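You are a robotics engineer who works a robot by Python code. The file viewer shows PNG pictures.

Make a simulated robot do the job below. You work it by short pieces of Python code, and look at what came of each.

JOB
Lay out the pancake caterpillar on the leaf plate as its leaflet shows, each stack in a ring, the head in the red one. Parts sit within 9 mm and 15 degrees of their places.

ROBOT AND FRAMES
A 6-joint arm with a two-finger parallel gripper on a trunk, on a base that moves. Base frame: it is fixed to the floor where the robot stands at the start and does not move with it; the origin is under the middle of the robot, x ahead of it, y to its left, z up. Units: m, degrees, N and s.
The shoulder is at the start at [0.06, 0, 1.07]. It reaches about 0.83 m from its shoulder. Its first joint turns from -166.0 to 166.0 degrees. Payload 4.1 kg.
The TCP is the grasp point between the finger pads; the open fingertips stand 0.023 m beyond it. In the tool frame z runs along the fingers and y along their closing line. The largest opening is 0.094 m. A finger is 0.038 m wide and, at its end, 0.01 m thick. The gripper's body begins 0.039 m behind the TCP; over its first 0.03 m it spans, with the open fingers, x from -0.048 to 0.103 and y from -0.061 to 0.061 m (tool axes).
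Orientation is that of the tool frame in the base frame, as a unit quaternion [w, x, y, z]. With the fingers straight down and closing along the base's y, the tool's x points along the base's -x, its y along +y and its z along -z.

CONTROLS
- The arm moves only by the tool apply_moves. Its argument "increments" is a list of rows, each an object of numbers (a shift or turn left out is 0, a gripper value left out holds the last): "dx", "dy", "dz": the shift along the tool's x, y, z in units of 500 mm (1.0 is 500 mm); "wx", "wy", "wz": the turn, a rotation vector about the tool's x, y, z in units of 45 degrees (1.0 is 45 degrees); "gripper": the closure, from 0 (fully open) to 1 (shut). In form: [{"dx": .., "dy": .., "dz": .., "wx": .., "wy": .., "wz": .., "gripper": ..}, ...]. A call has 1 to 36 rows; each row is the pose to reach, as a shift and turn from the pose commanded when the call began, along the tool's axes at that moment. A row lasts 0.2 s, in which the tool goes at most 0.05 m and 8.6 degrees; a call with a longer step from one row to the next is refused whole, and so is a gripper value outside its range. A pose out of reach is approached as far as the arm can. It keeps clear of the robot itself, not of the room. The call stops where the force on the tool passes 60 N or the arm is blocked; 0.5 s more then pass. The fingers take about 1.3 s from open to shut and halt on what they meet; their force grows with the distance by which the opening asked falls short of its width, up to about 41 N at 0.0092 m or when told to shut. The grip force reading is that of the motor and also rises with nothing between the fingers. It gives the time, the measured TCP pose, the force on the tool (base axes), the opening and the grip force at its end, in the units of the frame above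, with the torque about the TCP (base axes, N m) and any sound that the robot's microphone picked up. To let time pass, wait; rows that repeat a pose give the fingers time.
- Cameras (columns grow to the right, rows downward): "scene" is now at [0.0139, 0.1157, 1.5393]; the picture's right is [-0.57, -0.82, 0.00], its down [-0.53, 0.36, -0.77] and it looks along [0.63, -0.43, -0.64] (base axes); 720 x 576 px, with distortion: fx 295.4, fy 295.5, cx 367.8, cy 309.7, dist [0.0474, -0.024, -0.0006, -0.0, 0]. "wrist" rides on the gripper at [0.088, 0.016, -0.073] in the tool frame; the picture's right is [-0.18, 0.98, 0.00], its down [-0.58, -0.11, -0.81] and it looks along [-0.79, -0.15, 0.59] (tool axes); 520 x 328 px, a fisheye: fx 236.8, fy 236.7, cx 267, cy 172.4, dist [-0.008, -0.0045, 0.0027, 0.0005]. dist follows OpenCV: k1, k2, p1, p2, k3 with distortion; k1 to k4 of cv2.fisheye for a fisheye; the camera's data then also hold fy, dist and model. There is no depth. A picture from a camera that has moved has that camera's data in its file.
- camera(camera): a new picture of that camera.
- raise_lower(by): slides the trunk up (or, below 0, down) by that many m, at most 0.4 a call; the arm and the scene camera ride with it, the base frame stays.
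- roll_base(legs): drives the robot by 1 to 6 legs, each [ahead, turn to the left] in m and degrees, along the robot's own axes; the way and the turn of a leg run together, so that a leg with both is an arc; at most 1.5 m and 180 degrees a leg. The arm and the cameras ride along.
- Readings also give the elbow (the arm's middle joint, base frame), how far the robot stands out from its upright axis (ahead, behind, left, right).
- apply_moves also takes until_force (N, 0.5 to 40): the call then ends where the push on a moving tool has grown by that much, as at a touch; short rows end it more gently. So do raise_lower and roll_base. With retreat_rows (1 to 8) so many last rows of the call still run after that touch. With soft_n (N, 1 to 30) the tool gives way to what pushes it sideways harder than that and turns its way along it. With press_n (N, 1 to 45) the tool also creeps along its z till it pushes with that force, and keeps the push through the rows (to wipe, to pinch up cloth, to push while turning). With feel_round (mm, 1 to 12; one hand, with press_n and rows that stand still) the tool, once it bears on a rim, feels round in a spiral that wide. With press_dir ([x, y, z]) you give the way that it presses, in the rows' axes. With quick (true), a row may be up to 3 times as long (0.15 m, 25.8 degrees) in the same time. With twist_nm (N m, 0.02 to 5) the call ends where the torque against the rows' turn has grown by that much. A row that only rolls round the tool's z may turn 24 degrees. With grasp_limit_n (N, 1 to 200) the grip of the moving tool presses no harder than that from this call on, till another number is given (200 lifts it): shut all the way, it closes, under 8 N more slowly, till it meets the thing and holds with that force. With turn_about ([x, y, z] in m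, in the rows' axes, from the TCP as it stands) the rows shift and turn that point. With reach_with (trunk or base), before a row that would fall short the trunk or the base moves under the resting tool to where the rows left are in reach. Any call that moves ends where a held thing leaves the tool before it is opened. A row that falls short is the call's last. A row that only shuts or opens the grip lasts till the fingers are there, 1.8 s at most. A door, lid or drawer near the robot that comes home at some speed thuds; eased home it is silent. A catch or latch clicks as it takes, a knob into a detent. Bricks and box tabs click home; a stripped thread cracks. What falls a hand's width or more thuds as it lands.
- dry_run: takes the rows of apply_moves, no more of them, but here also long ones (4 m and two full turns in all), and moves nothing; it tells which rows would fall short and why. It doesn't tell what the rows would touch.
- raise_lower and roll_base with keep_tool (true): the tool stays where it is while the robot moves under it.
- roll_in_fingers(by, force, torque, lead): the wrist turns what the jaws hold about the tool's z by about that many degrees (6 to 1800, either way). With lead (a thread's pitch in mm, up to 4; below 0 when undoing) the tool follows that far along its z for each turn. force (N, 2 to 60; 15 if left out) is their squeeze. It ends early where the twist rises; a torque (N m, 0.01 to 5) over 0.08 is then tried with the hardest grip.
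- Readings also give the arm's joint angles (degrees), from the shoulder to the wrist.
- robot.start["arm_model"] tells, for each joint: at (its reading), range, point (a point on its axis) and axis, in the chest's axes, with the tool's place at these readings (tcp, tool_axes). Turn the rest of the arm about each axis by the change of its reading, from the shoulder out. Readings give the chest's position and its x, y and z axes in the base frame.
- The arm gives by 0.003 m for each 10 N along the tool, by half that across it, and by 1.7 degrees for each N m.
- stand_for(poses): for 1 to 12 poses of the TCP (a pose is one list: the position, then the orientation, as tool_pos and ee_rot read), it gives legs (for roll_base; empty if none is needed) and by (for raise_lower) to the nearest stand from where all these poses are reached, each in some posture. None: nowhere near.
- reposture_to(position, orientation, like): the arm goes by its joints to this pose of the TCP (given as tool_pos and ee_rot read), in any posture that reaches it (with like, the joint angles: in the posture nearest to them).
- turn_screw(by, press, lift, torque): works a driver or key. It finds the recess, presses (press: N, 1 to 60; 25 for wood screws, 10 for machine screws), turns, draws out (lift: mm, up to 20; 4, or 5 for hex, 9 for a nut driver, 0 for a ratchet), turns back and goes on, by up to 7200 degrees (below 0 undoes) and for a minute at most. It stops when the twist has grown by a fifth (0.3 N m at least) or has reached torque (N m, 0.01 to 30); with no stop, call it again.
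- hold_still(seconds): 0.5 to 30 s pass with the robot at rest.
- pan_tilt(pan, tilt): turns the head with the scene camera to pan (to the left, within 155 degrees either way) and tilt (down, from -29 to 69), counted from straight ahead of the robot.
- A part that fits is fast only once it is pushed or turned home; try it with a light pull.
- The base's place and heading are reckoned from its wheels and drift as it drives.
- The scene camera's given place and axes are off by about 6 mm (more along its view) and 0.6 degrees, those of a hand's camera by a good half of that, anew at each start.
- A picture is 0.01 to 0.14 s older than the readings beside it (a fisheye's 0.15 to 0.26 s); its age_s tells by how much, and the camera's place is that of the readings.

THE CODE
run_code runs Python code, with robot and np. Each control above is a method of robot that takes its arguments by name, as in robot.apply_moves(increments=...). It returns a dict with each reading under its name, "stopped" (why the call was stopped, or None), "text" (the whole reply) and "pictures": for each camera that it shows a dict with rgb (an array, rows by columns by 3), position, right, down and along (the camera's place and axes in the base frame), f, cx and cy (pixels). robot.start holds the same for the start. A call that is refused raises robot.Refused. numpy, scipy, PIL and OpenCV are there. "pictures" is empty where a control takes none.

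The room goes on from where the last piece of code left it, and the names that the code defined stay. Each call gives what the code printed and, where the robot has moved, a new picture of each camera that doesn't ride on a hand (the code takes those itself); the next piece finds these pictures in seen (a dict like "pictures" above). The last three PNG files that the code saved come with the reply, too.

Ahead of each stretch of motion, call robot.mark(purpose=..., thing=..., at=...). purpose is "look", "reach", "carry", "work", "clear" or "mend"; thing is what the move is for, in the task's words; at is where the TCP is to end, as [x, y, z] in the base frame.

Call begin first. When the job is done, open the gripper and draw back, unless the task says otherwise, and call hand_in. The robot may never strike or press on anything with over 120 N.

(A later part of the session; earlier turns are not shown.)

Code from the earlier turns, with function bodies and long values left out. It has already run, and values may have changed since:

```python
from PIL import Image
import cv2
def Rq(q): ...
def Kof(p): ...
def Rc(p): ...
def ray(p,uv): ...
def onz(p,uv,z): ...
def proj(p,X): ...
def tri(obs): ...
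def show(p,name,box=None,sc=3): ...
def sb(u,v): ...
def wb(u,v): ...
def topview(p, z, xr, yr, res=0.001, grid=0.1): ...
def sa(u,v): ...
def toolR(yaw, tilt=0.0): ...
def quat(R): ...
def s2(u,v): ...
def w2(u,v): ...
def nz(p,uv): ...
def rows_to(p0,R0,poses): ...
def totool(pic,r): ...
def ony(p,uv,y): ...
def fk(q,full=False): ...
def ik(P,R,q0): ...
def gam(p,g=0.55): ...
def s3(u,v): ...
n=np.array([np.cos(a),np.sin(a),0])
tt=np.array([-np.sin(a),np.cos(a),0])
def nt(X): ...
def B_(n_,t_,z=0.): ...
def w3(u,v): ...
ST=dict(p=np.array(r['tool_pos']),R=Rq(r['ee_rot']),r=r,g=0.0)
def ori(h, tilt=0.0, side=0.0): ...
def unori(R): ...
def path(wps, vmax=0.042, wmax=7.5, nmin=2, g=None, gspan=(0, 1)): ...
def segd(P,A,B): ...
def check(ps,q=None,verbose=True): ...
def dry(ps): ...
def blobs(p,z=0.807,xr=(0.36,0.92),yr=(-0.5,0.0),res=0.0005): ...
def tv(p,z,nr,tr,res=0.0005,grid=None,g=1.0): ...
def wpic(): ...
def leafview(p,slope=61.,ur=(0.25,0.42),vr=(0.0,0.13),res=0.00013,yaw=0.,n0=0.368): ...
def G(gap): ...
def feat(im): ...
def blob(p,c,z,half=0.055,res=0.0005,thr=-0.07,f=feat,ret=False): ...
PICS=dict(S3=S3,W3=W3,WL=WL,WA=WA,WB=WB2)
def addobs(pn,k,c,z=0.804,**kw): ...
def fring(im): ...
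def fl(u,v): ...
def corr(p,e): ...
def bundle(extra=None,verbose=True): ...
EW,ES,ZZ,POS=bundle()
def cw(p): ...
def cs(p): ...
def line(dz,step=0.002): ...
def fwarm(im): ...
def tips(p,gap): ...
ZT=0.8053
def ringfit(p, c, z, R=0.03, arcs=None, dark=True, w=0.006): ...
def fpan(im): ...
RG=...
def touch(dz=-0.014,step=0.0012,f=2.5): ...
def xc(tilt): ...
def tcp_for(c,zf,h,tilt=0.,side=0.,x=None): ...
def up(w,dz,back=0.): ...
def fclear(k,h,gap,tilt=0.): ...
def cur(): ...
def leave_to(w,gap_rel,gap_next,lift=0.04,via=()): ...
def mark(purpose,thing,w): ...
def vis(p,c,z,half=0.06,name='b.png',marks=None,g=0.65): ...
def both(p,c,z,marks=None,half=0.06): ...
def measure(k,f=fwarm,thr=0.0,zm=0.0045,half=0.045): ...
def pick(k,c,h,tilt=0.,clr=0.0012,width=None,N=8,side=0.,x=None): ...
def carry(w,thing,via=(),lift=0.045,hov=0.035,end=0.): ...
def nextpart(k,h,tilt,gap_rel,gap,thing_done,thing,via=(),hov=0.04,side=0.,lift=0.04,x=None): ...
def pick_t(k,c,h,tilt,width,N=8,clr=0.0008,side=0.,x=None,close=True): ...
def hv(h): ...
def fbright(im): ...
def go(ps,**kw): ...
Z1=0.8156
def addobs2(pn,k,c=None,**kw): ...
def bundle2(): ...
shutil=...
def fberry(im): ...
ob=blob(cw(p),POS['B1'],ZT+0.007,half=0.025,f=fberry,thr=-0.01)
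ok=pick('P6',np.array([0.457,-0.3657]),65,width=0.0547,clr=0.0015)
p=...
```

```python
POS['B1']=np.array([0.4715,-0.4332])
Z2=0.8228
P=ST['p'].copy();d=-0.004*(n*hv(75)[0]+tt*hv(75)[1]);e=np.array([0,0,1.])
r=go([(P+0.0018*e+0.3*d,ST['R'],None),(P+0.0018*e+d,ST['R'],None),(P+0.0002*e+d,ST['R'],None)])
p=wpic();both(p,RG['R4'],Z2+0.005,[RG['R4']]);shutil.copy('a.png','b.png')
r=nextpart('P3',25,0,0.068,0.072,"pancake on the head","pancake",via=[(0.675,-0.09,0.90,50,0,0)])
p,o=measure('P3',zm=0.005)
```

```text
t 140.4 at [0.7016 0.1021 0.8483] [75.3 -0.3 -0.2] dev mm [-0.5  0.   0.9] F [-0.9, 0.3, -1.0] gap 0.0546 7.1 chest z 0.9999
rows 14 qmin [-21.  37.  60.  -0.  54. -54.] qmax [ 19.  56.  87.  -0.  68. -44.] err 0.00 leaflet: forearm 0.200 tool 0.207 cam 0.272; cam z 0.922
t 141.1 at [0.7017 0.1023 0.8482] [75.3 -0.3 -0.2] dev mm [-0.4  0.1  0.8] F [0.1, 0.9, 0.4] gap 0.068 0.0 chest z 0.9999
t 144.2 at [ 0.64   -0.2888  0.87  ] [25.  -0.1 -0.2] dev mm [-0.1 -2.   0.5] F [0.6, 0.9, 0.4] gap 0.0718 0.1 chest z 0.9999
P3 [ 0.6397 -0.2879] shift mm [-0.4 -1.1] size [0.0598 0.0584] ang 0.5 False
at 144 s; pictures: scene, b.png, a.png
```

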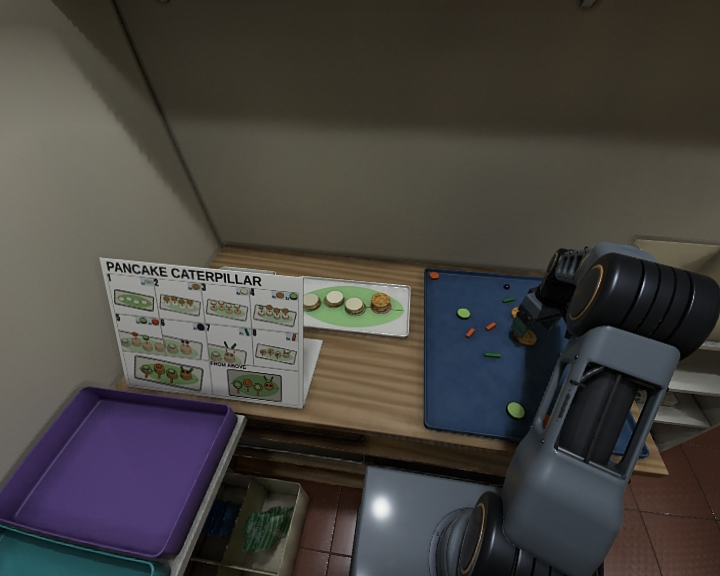

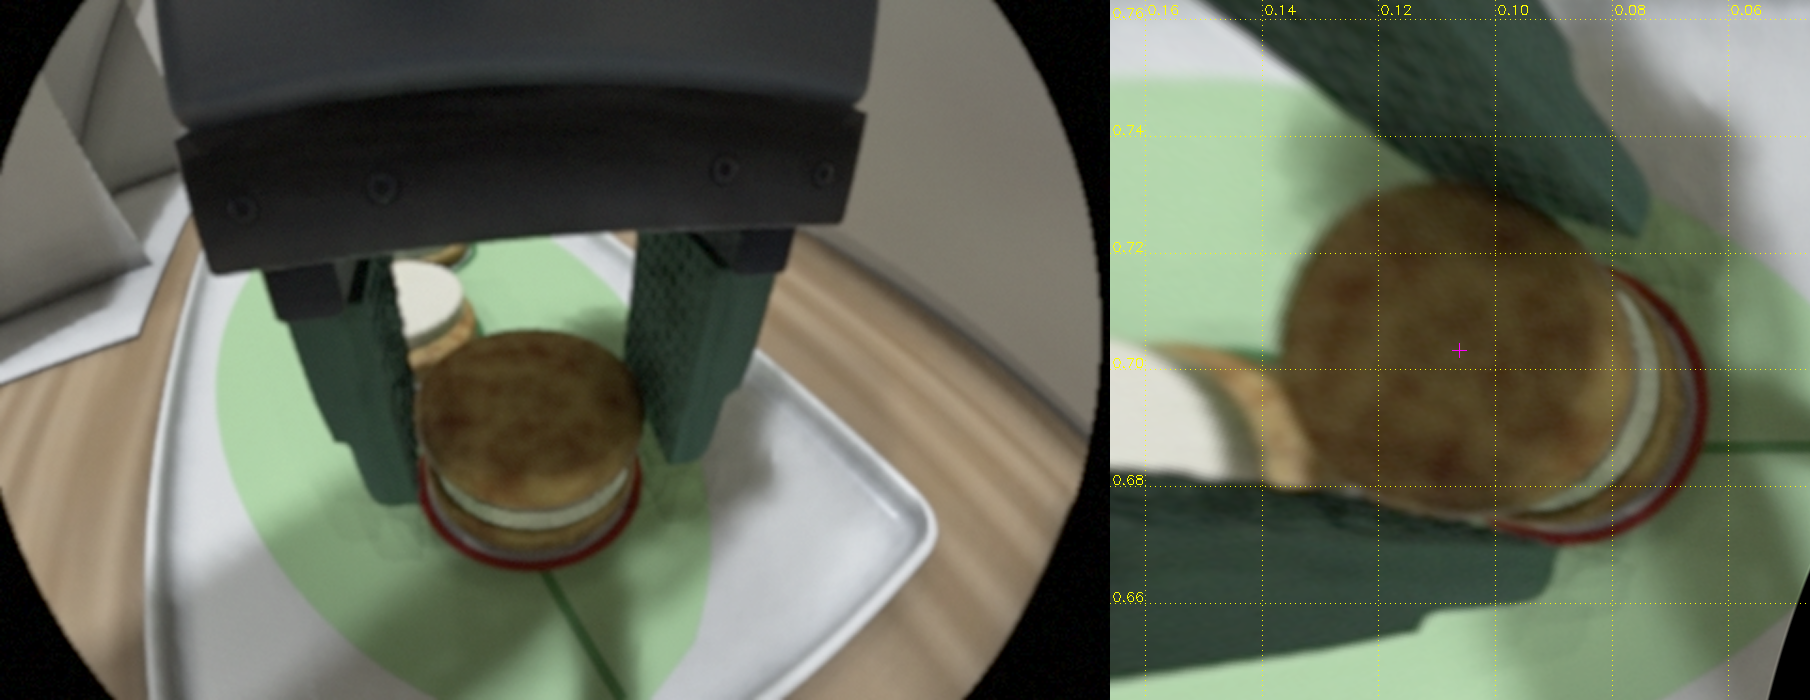

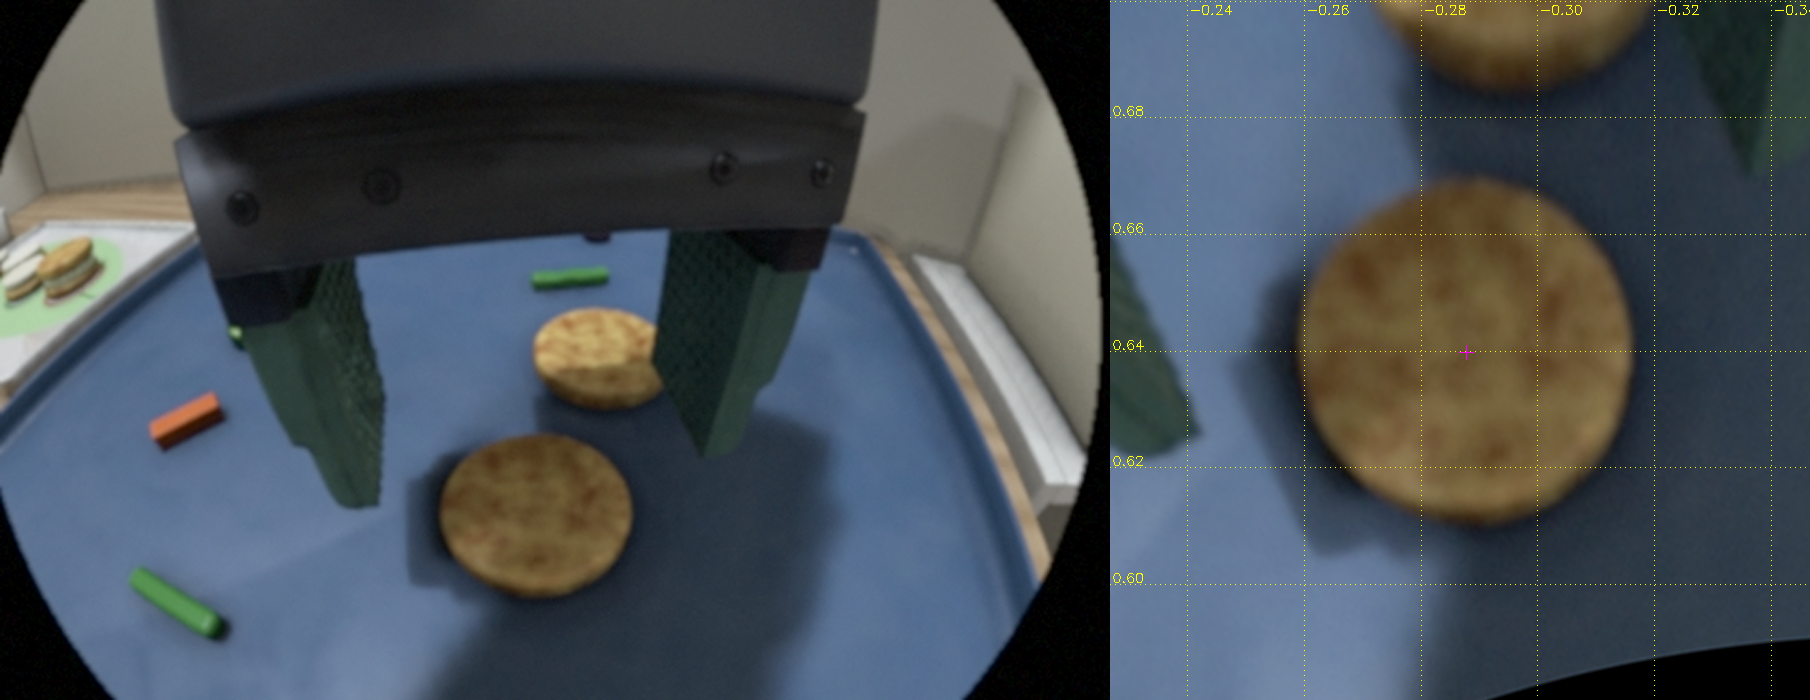

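```python
def inhand(c,zc,f=fwarm,thr=0.08,half=0.04):
    # offset of the held part from its intended place in the grip: (ahead, left)
    p=wpic();q=dict(p);Rm=ST['R']@p['tR'].T
    q['position']=ST['p']+Rm@(p['position']-p['tp'])
    for k in('right','down','along'): q[k]=Rm@p[k]
    o=blob(cw(q),c,zc,half=half,f=f,thr=thr,ret=True);d=o['c']-c;h=cur()[3]
    e=np.array([d@hv(h),d@hv(h+90)]);print('in hand mm',(e*1000).round(1),'size',o['d'],'ang %.1f'%o['ang'])
    Image.fromarray(np.hstack([cv2.resize(gam(p,0.7)[::-1,::-1],(1110,700),interpolation=cv2.INTER_CUBIC),cv2.resize(gam({'rgb':o['im']},0.7),(700,700))])).save('b.png')
    return e,o
def comp(c,e,h): return c-e[0]*hv(h)-e[1]*hv(h+90)
c=o['c']
ok=pick('P3',c,25,width=0.0547,clr=0.0015)
e,_=inhand(c,ZT+0.005)
if ok and np.abs(e).max()<0.006:
    w=tcp_for(comp(RG['R3']+np.array([0,0.0005]),e*[1,0],75),Z2+0.002,75)
    r=carry(w,"pancake onto the third stack",via=[(0.66,-0.03,0.905,55,0,0)],lift=0.05)
    p=wpic();both(p,RG['R3'],Z2+0.005,[RG['R3']])
```

```text
t 147.3 at [ 0.6414 -0.2874  0.8293] [25.  -0.1 -0.2] dev mm [ 1.7  0.5 -0.5] F [-0.3, -0.3, 0.2] gap 0.0549 9.1 chest z 0.9999
in hand mm [0.  0.4] size [0.0612 0.0569] ang 10.4
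rows 20 qmin [-29.  34.  52.  -0.  51. -47.] qmax [ 19.  60.  90.  -0.  70. -45.] err 0.00 leaflet: forearm 0.138 tool 0.148 cam 0.202; cam z 0.918
t 151.5 at [0.6838 0.1806 0.8482] [75.   0.2  0. ] dev mm [-0.2  1.6  0.4] F [-0.9, -1.3, 1.4] gap 0.0549 9.4 chest z 1.0
at 152 s; pictures: scene, b.png, a.png
```

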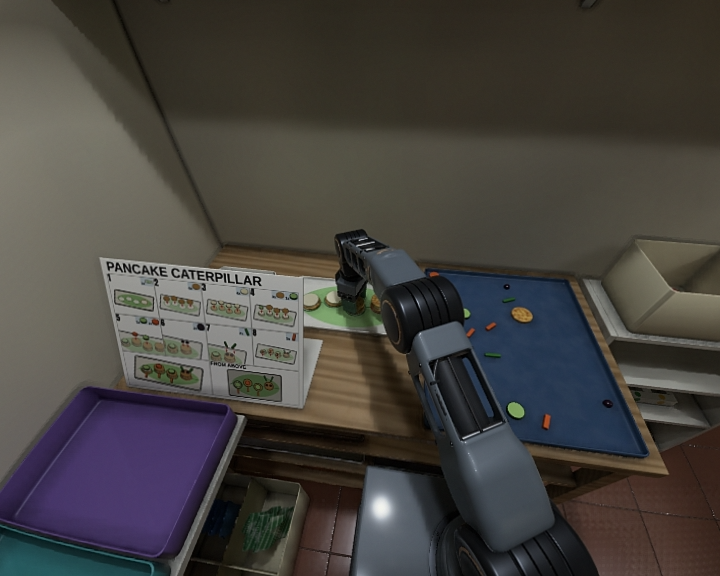

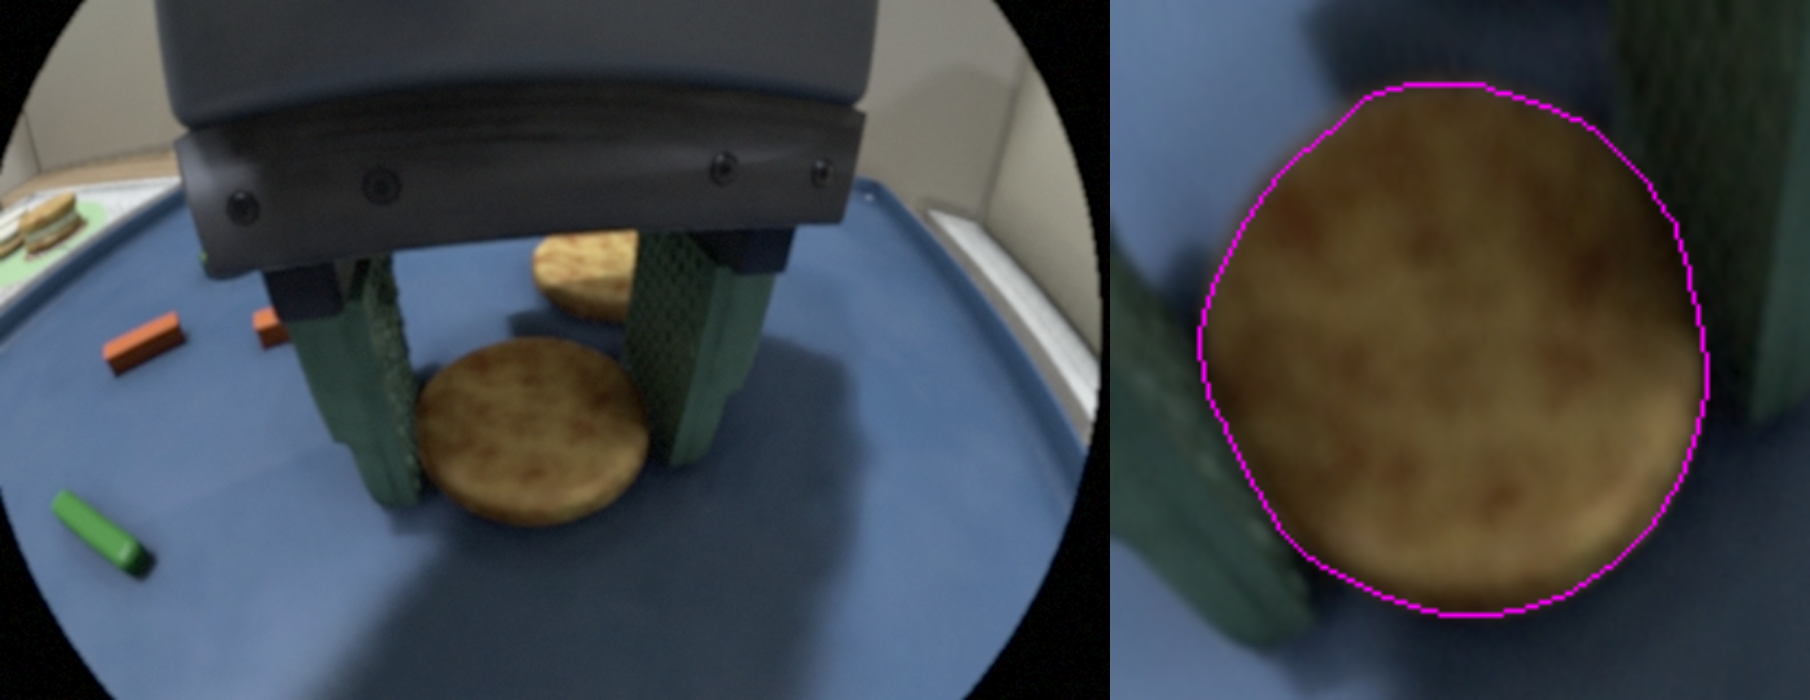

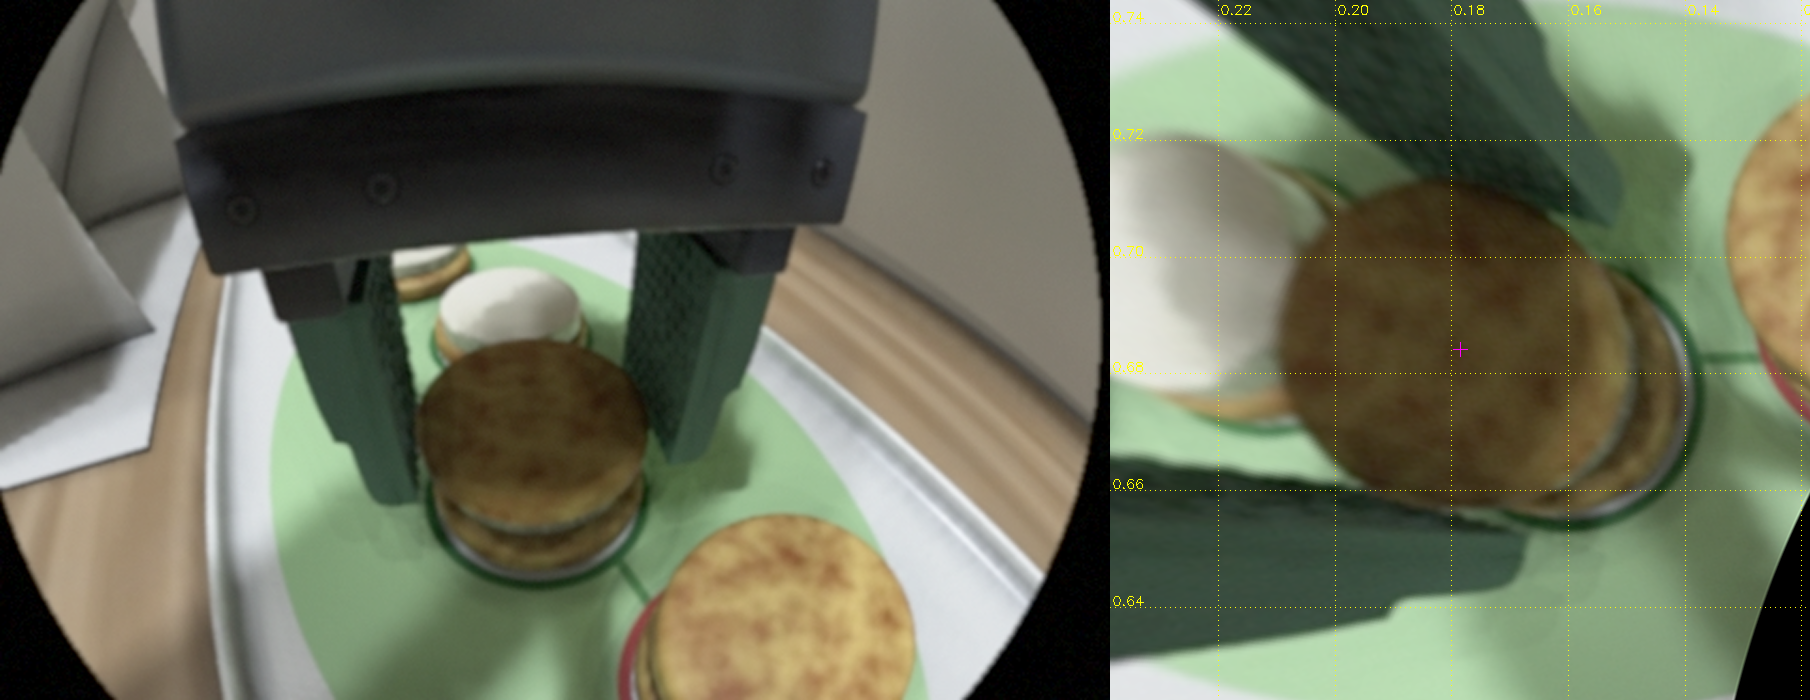

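```python
print([(h,)+fclear('P4',h,0.072,15) for h in range(-15,91,15)],[(h,)+fclear('G2',h,0.052,25) for h in range(-15,91,15)],[(h,)+fclear('G1',h,0.052,0) for h in range(-15,91,15)])
r=nextpart('P4',42,15,0.068,0.072,"pancake on the third stack","pancake",via=[(0.70,-0.06,0.905,58,8,0)])
p,o=measure('P4',zm=0.005)
```

```text
[(-15, 2, 'A2'), (0, 13, 'A2'), (15, 21, 'A2'), (30, 23, 'A2'), (45, 14, 'A2'), (60, 3, 'A2'), (75, -1, 'A2'), (90, 0, 'A2')] [(-15, 33, 'C1'), (0, 38, 'C2'), (15, 45, 'C2'), (30, 45, 'C1'), (45, 39, 'C1'), (60, 31, 'C1'), (75, 22, 'C1'), (90, 16, 'C1')] [(-15, 18, 'C3'), (0, 15, 'C3'), (15, 15, 'C3'), (30, 18, 'C3'), (45, 16, 'rim'), (60, 14, 'rim'), (75, 14, 'rim'), (90, 18, 'rim')]
rows 16 qmin [-29.  41.  52.  -0.  55. -71.] qmax [ 21.  60.  79.  16.  71. -47.] err 0.00 leaflet: forearm 0.137 tool 0.148 cam 0.202; cam z 0.923
t 152.3 at [0.6827 0.1799 0.8461] [75.   0.1  0.1] dev mm [-1.3  0.9 -1.7] F [-0.3, 0.0, 0.2] gap 0.0681 0.0 chest z 0.9999
t 155.7 at [ 0.723  -0.2897  0.8728] [41.9 14.8 -0.3] dev mm [ 0.4  0.2 -0.6] F [-0.3, -1.0, -0.4] gap 0.0722 0.1 chest z 0.9999
P4 [ 0.7191 -0.2982] shift mm [ 1.4 -3.9] size [0.0604 0.0575] ang 20.2 False
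at 156 s; pictures: scene, a.png
```

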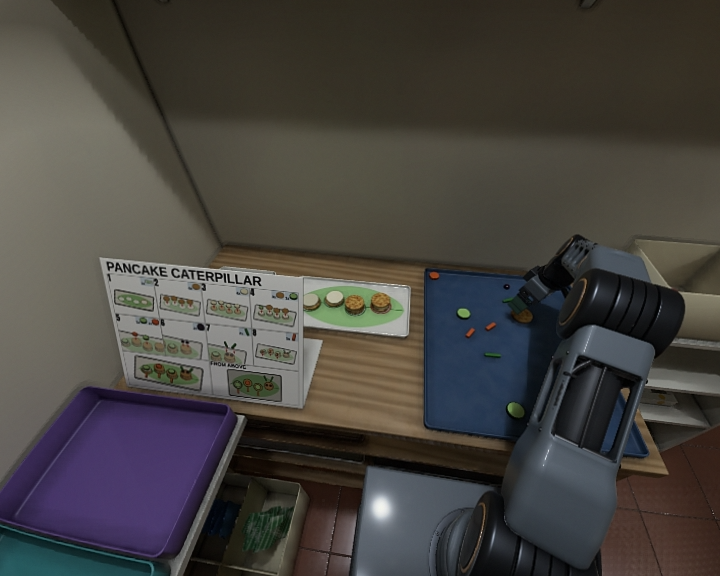

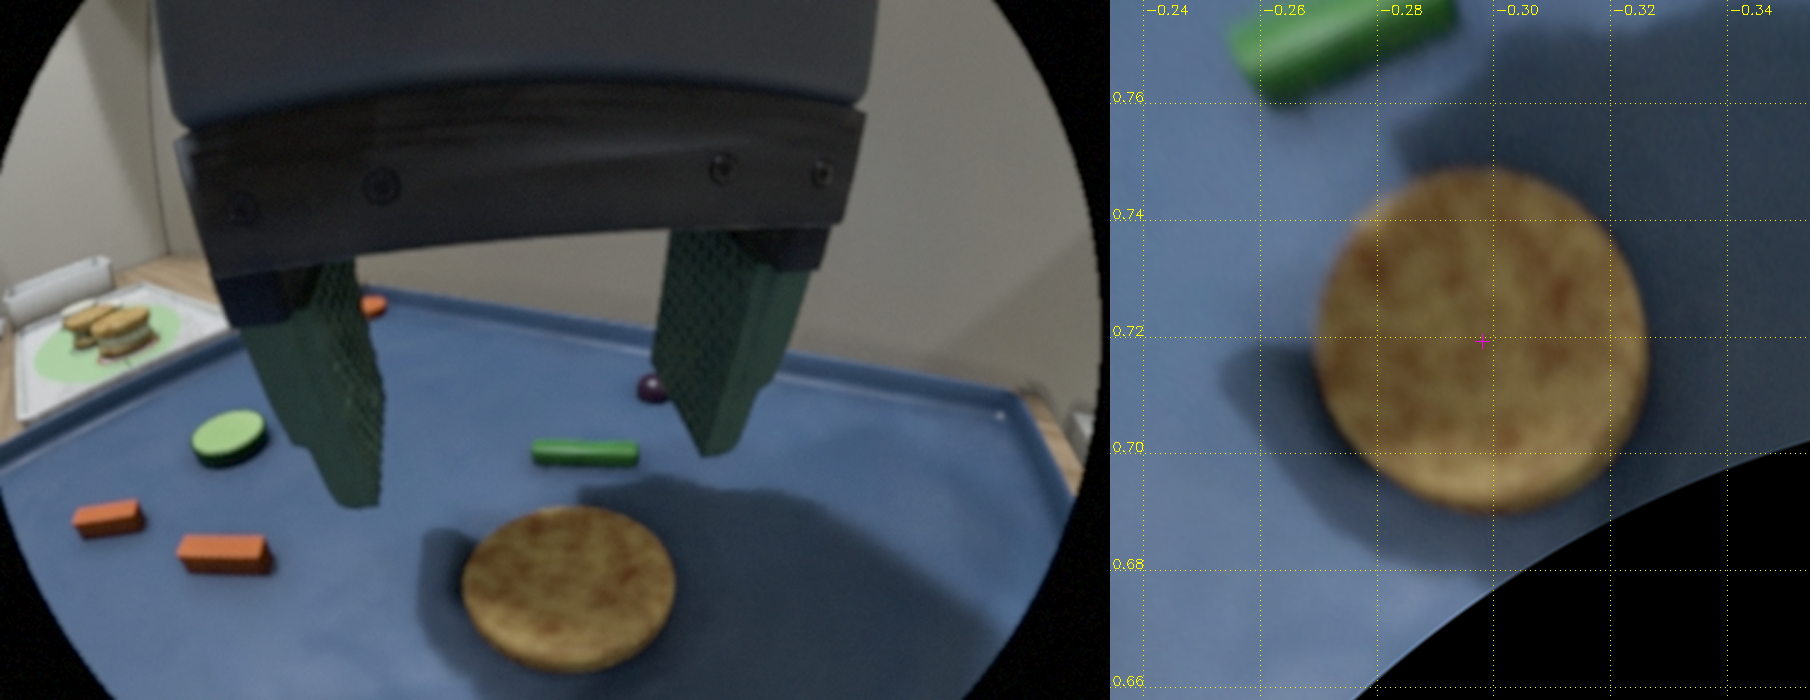

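```python
c=np.array([0.7187,-0.2972])
ok=pick('P4',c,42,15,width=0.0547,clr=0.0012)
e,_=inhand(c,ZT+0.005)
if ok and np.abs(e).max()<0.006:
    w=tcp_for(comp(RG['R2']+np.array([0,-0.0005]),e*[1,0],68),Z2+0.0018,68,15)
    r=carry(w,"pancake onto the second stack",via=[(0.71,0.0,0.912,57,15,0)],lift=0.05)
    p=wpic();both(p,RG['R2'],Z2+0.005,[RG['R2']])
```

```text
t 158.8 at [ 0.7237 -0.2918  0.8328] [41.9 14.8 -0.3] dev mm [ 0.1  1.  -0.6] F [-0.4, 0.3, 0.1] gap 0.0552 5.5 chest z 0.9999
in hand mm [1.4 0.6] size [0.0626 0.0571] ang 34.5
rows 22 qmin [-31.  40.  41.  10.  52. -72.] qmax [ 21.  66.  80.  17.  64. -41.] err 0.00 leaflet: forearm 0.120 tool 0.156 cam 0.158; cam z 0.896
t 163.6 at [0.7068 0.25   0.8516] [68.2 14.9 -0.2] dev mm [-0.7  0.2  0.1] F [-1.3, 0.7, 0.2] gap 0.0552 5.2 chest z 0.9999
at 164 s; pictures: scene, b.png, a.png
```

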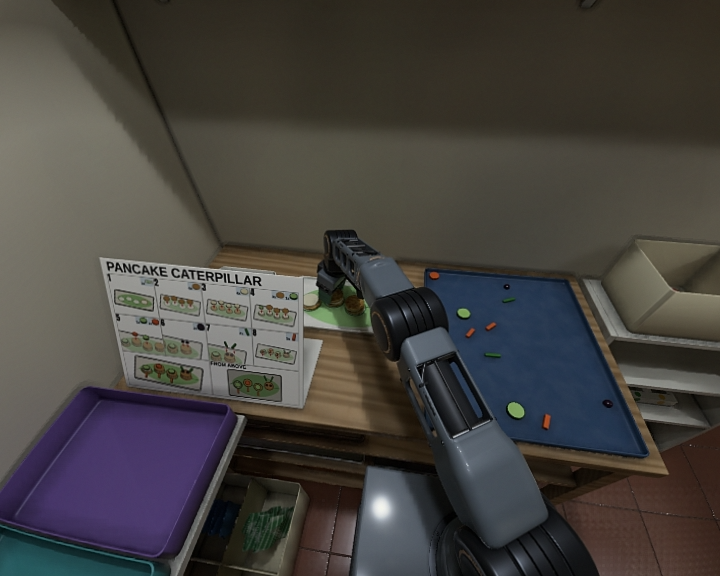

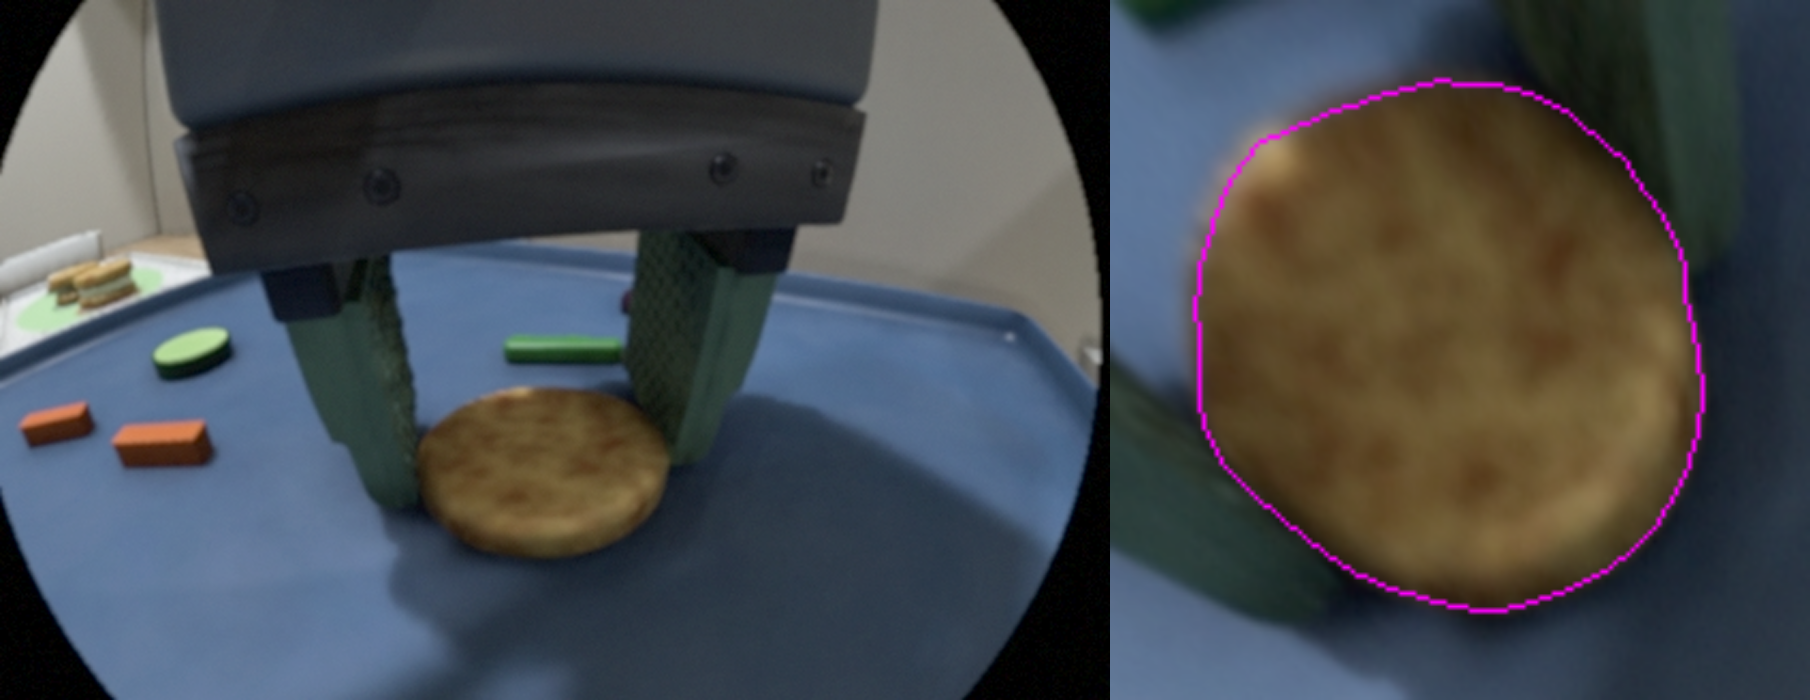

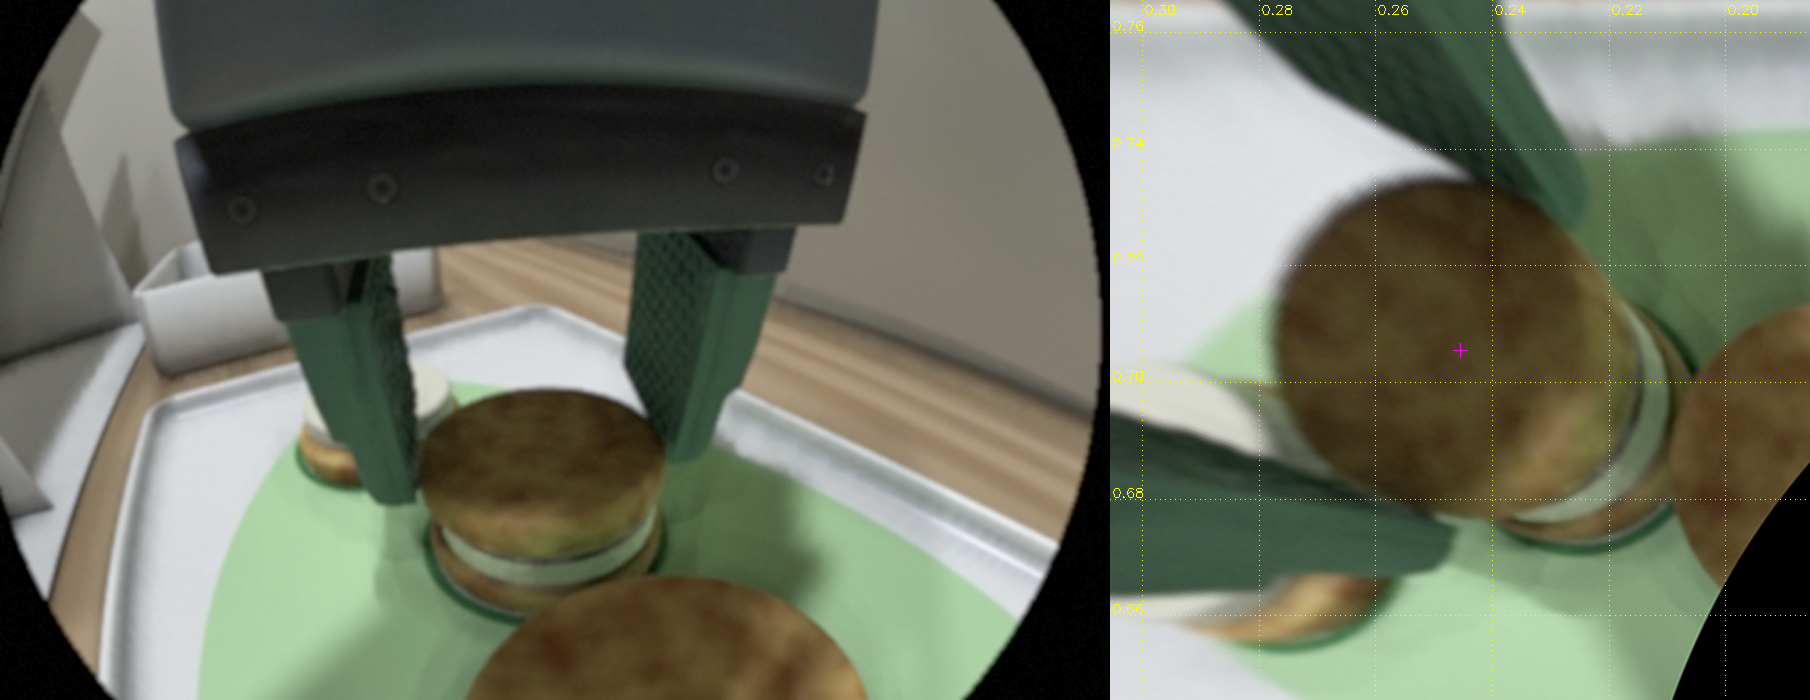

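```python
r=nextpart('G2',42,24,0.067,0.052,"pancake on the second stack","green slice",via=[(0.705,0.04,0.905,55,20,0)],hov=0.035)
p,o=measure('G2',f=feat,thr=-0.07,zm=0.004,half=0.035)
```

```text
rows 14 qmin [-31.  38.  41.  10.  38. -71.] qmax [  7.  66.  90.  30.  64. -41.] err 0.00 leaflet: forearm 0.120 tool 0.156 cam 0.158; cam z 0.901
t 164.4 at [0.7068 0.2498 0.8515] [68.2 14.9 -0.2] dev mm [-0.4 -0.1 -0. ] F [-0.9, 0.0, -0.5] gap 0.0674 0.1 chest z 0.9999
t 167.5 at [ 0.7038 -0.1303  0.8686] [42.3 24.1 -0.3] dev mm [-0.9  0.2 -1.2] F [0.9, -0.2, -1.2] gap 0.053 0.1 chest z 0.9999
G2 [ 0.7012 -0.1323] shift mm [-0.6  0.8] size [0.0459 0.039 ] ang 31.2 False
at 167 s; pictures: scene, a.png
```

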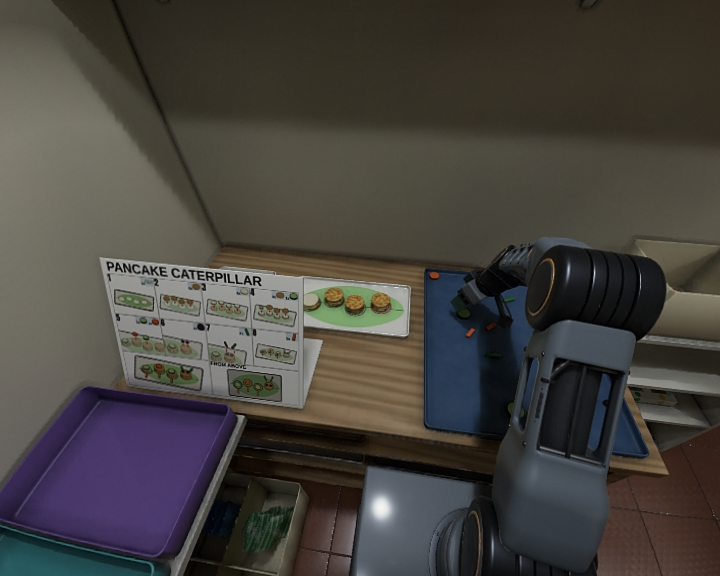

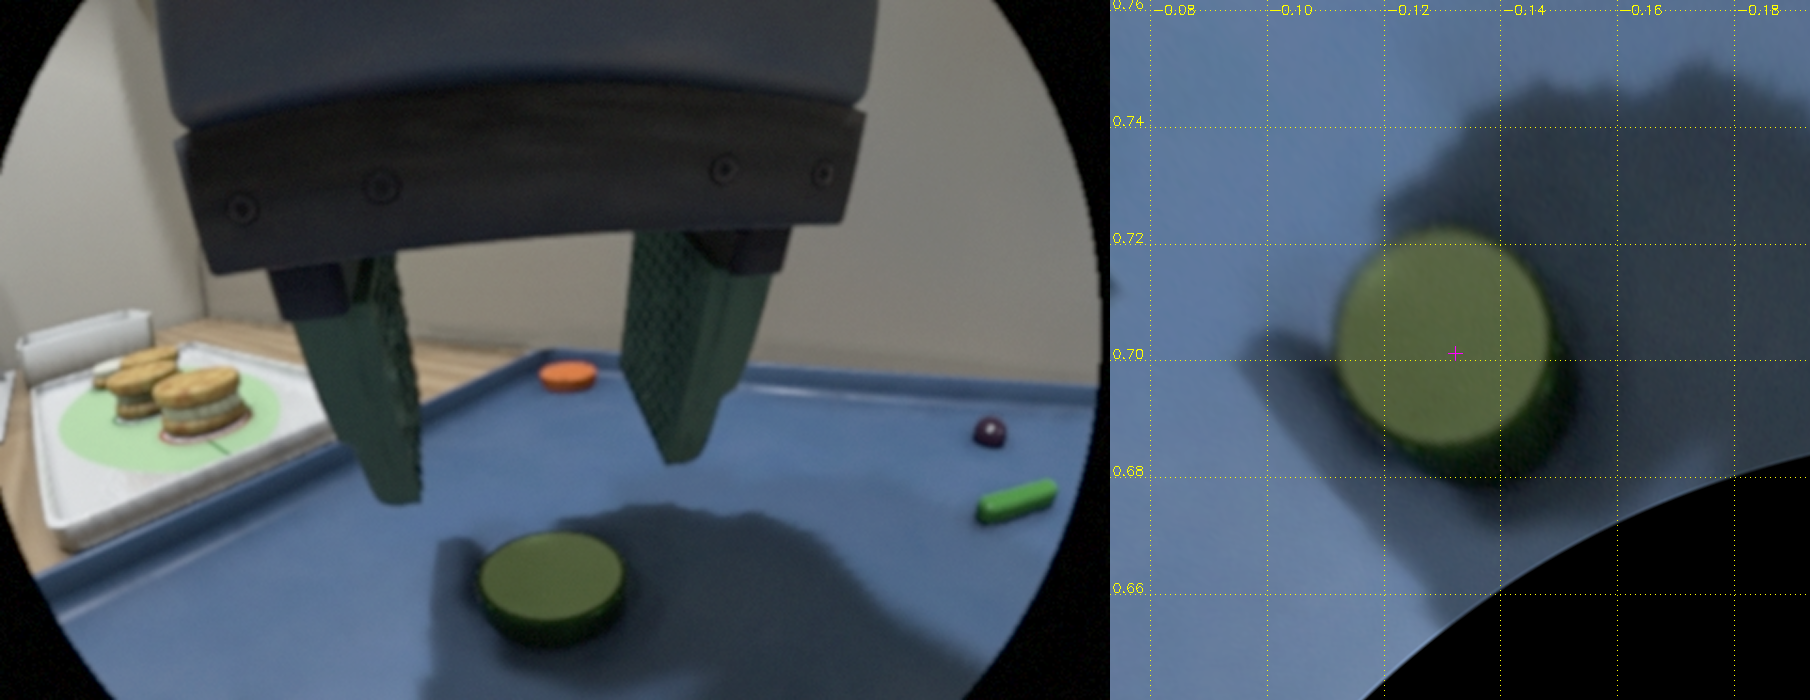

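```python
PICS['WG2']=p
def fgreen(im):
    im=im.astype(float);return (im[...,0]+im[...,1]-2*im[...,2])/255.
c=np.array([0.7014,-0.1326])
ok=pick('G2',c,42,24,width=0.036,clr=0.001)
e,_=inhand(c,ZT+0.008,f=fgreen,thr=0.10,half=0.03)
if ok and np.abs(e).max()<0.006:
    w=tcp_for(comp(RG['R1'],e*[0.7,0],70),Z2+0.0017,70,24)
    r=carry(w,"green slice onto the tail",via=[(0.70,0.06,0.912,58,24,0),(0.695,0.22,0.908,68,24,0)],lift=0.052)
    p=wpic();both(p,RG['R1'],Z2+0.004,[RG['R1']])
```

```text
t 169.8 at [ 0.7039 -0.1299  0.8362] [42.1 24.1 -0.3] dev mm [-0.4  0.1  1.6] F [0.5, 0.7, 0.1] gap 0.0366 8.2 chest z 0.9999
in hand mm [-7.1  2.6] size [0.0309 0.0201] ang 46.8
at 170 s; pictures: scene, b.png
```

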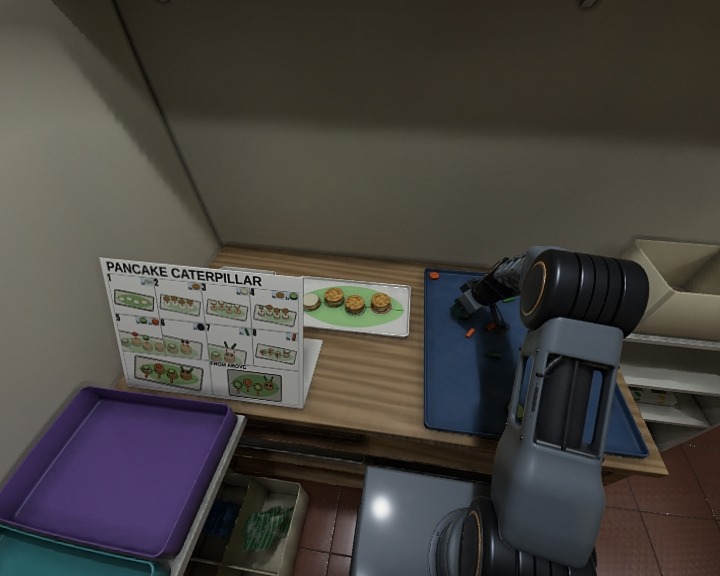

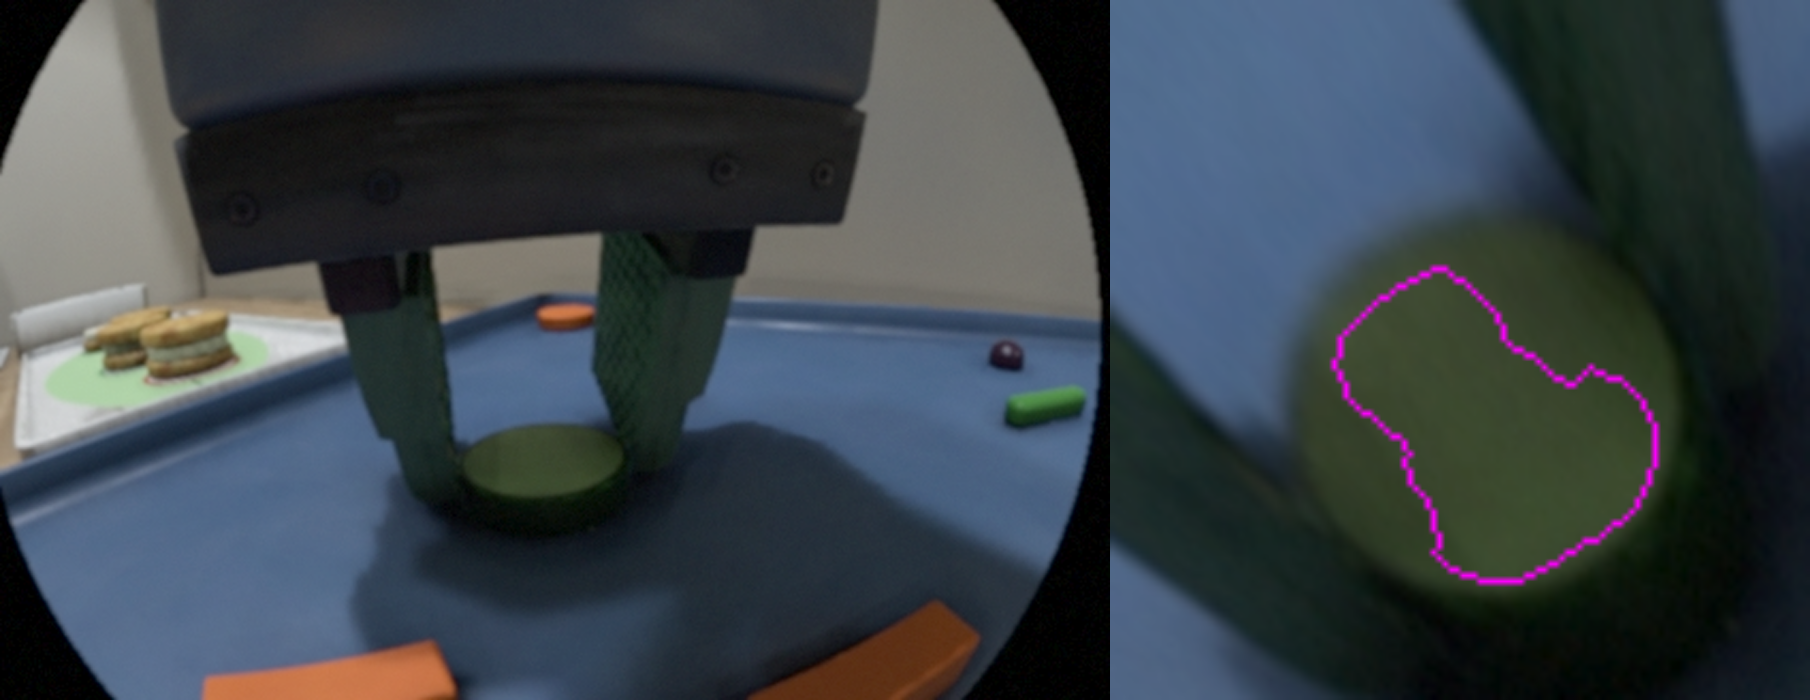

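```python
w=tcp_for(RG['R1']+0.001*hv(70),Z2+0.002,70,24)
r=carry(w,"green slice onto the tail",via=[(0.70,0.06,0.912,58,24,0),(0.695,0.22,0.908,68,24,0)],lift=0.052,end=0.002)
p=wpic();both(p,RG['R1'],Z2+0.004,[RG['R1']]);shutil.copy('a.png','b.png')
r=touch(-0.006,0.001,2.2)
p=wpic();both(p,RG['R1'],Z2+0.007,[RG['R1']])
```

```text
rows 20 qmin [-35.  36.  43.  16.  36. -73.] qmax [  7.  66.  90.  32.  55. -42.] err 0.00 leaflet: forearm 0.078 tool 0.145 cam 0.109; cam z 0.880
t 174.1 at [0.6849 0.3189 0.8536] [70.  23.7 -0. ] dev mm [ 0.3  0.8 -1.5] F [0.7, 0.4, 0.2] gap 0.0366 8.6 chest z 0.9999
STOP stopped in row 5: the force on the tool changed by as much as was asked; the commanded pose now lies on the row's line, as far along as the tool got 
t 175.5 at [0.6848 0.3189 0.854 ] [70.  23.7 -0. ] dev mm [0. 0. 0.] F [0.3, -0.9, 0.9] gap 0.0366 9.5 chest z 0.9999
at 176 s; pictures: scene, b.png, a.png
```

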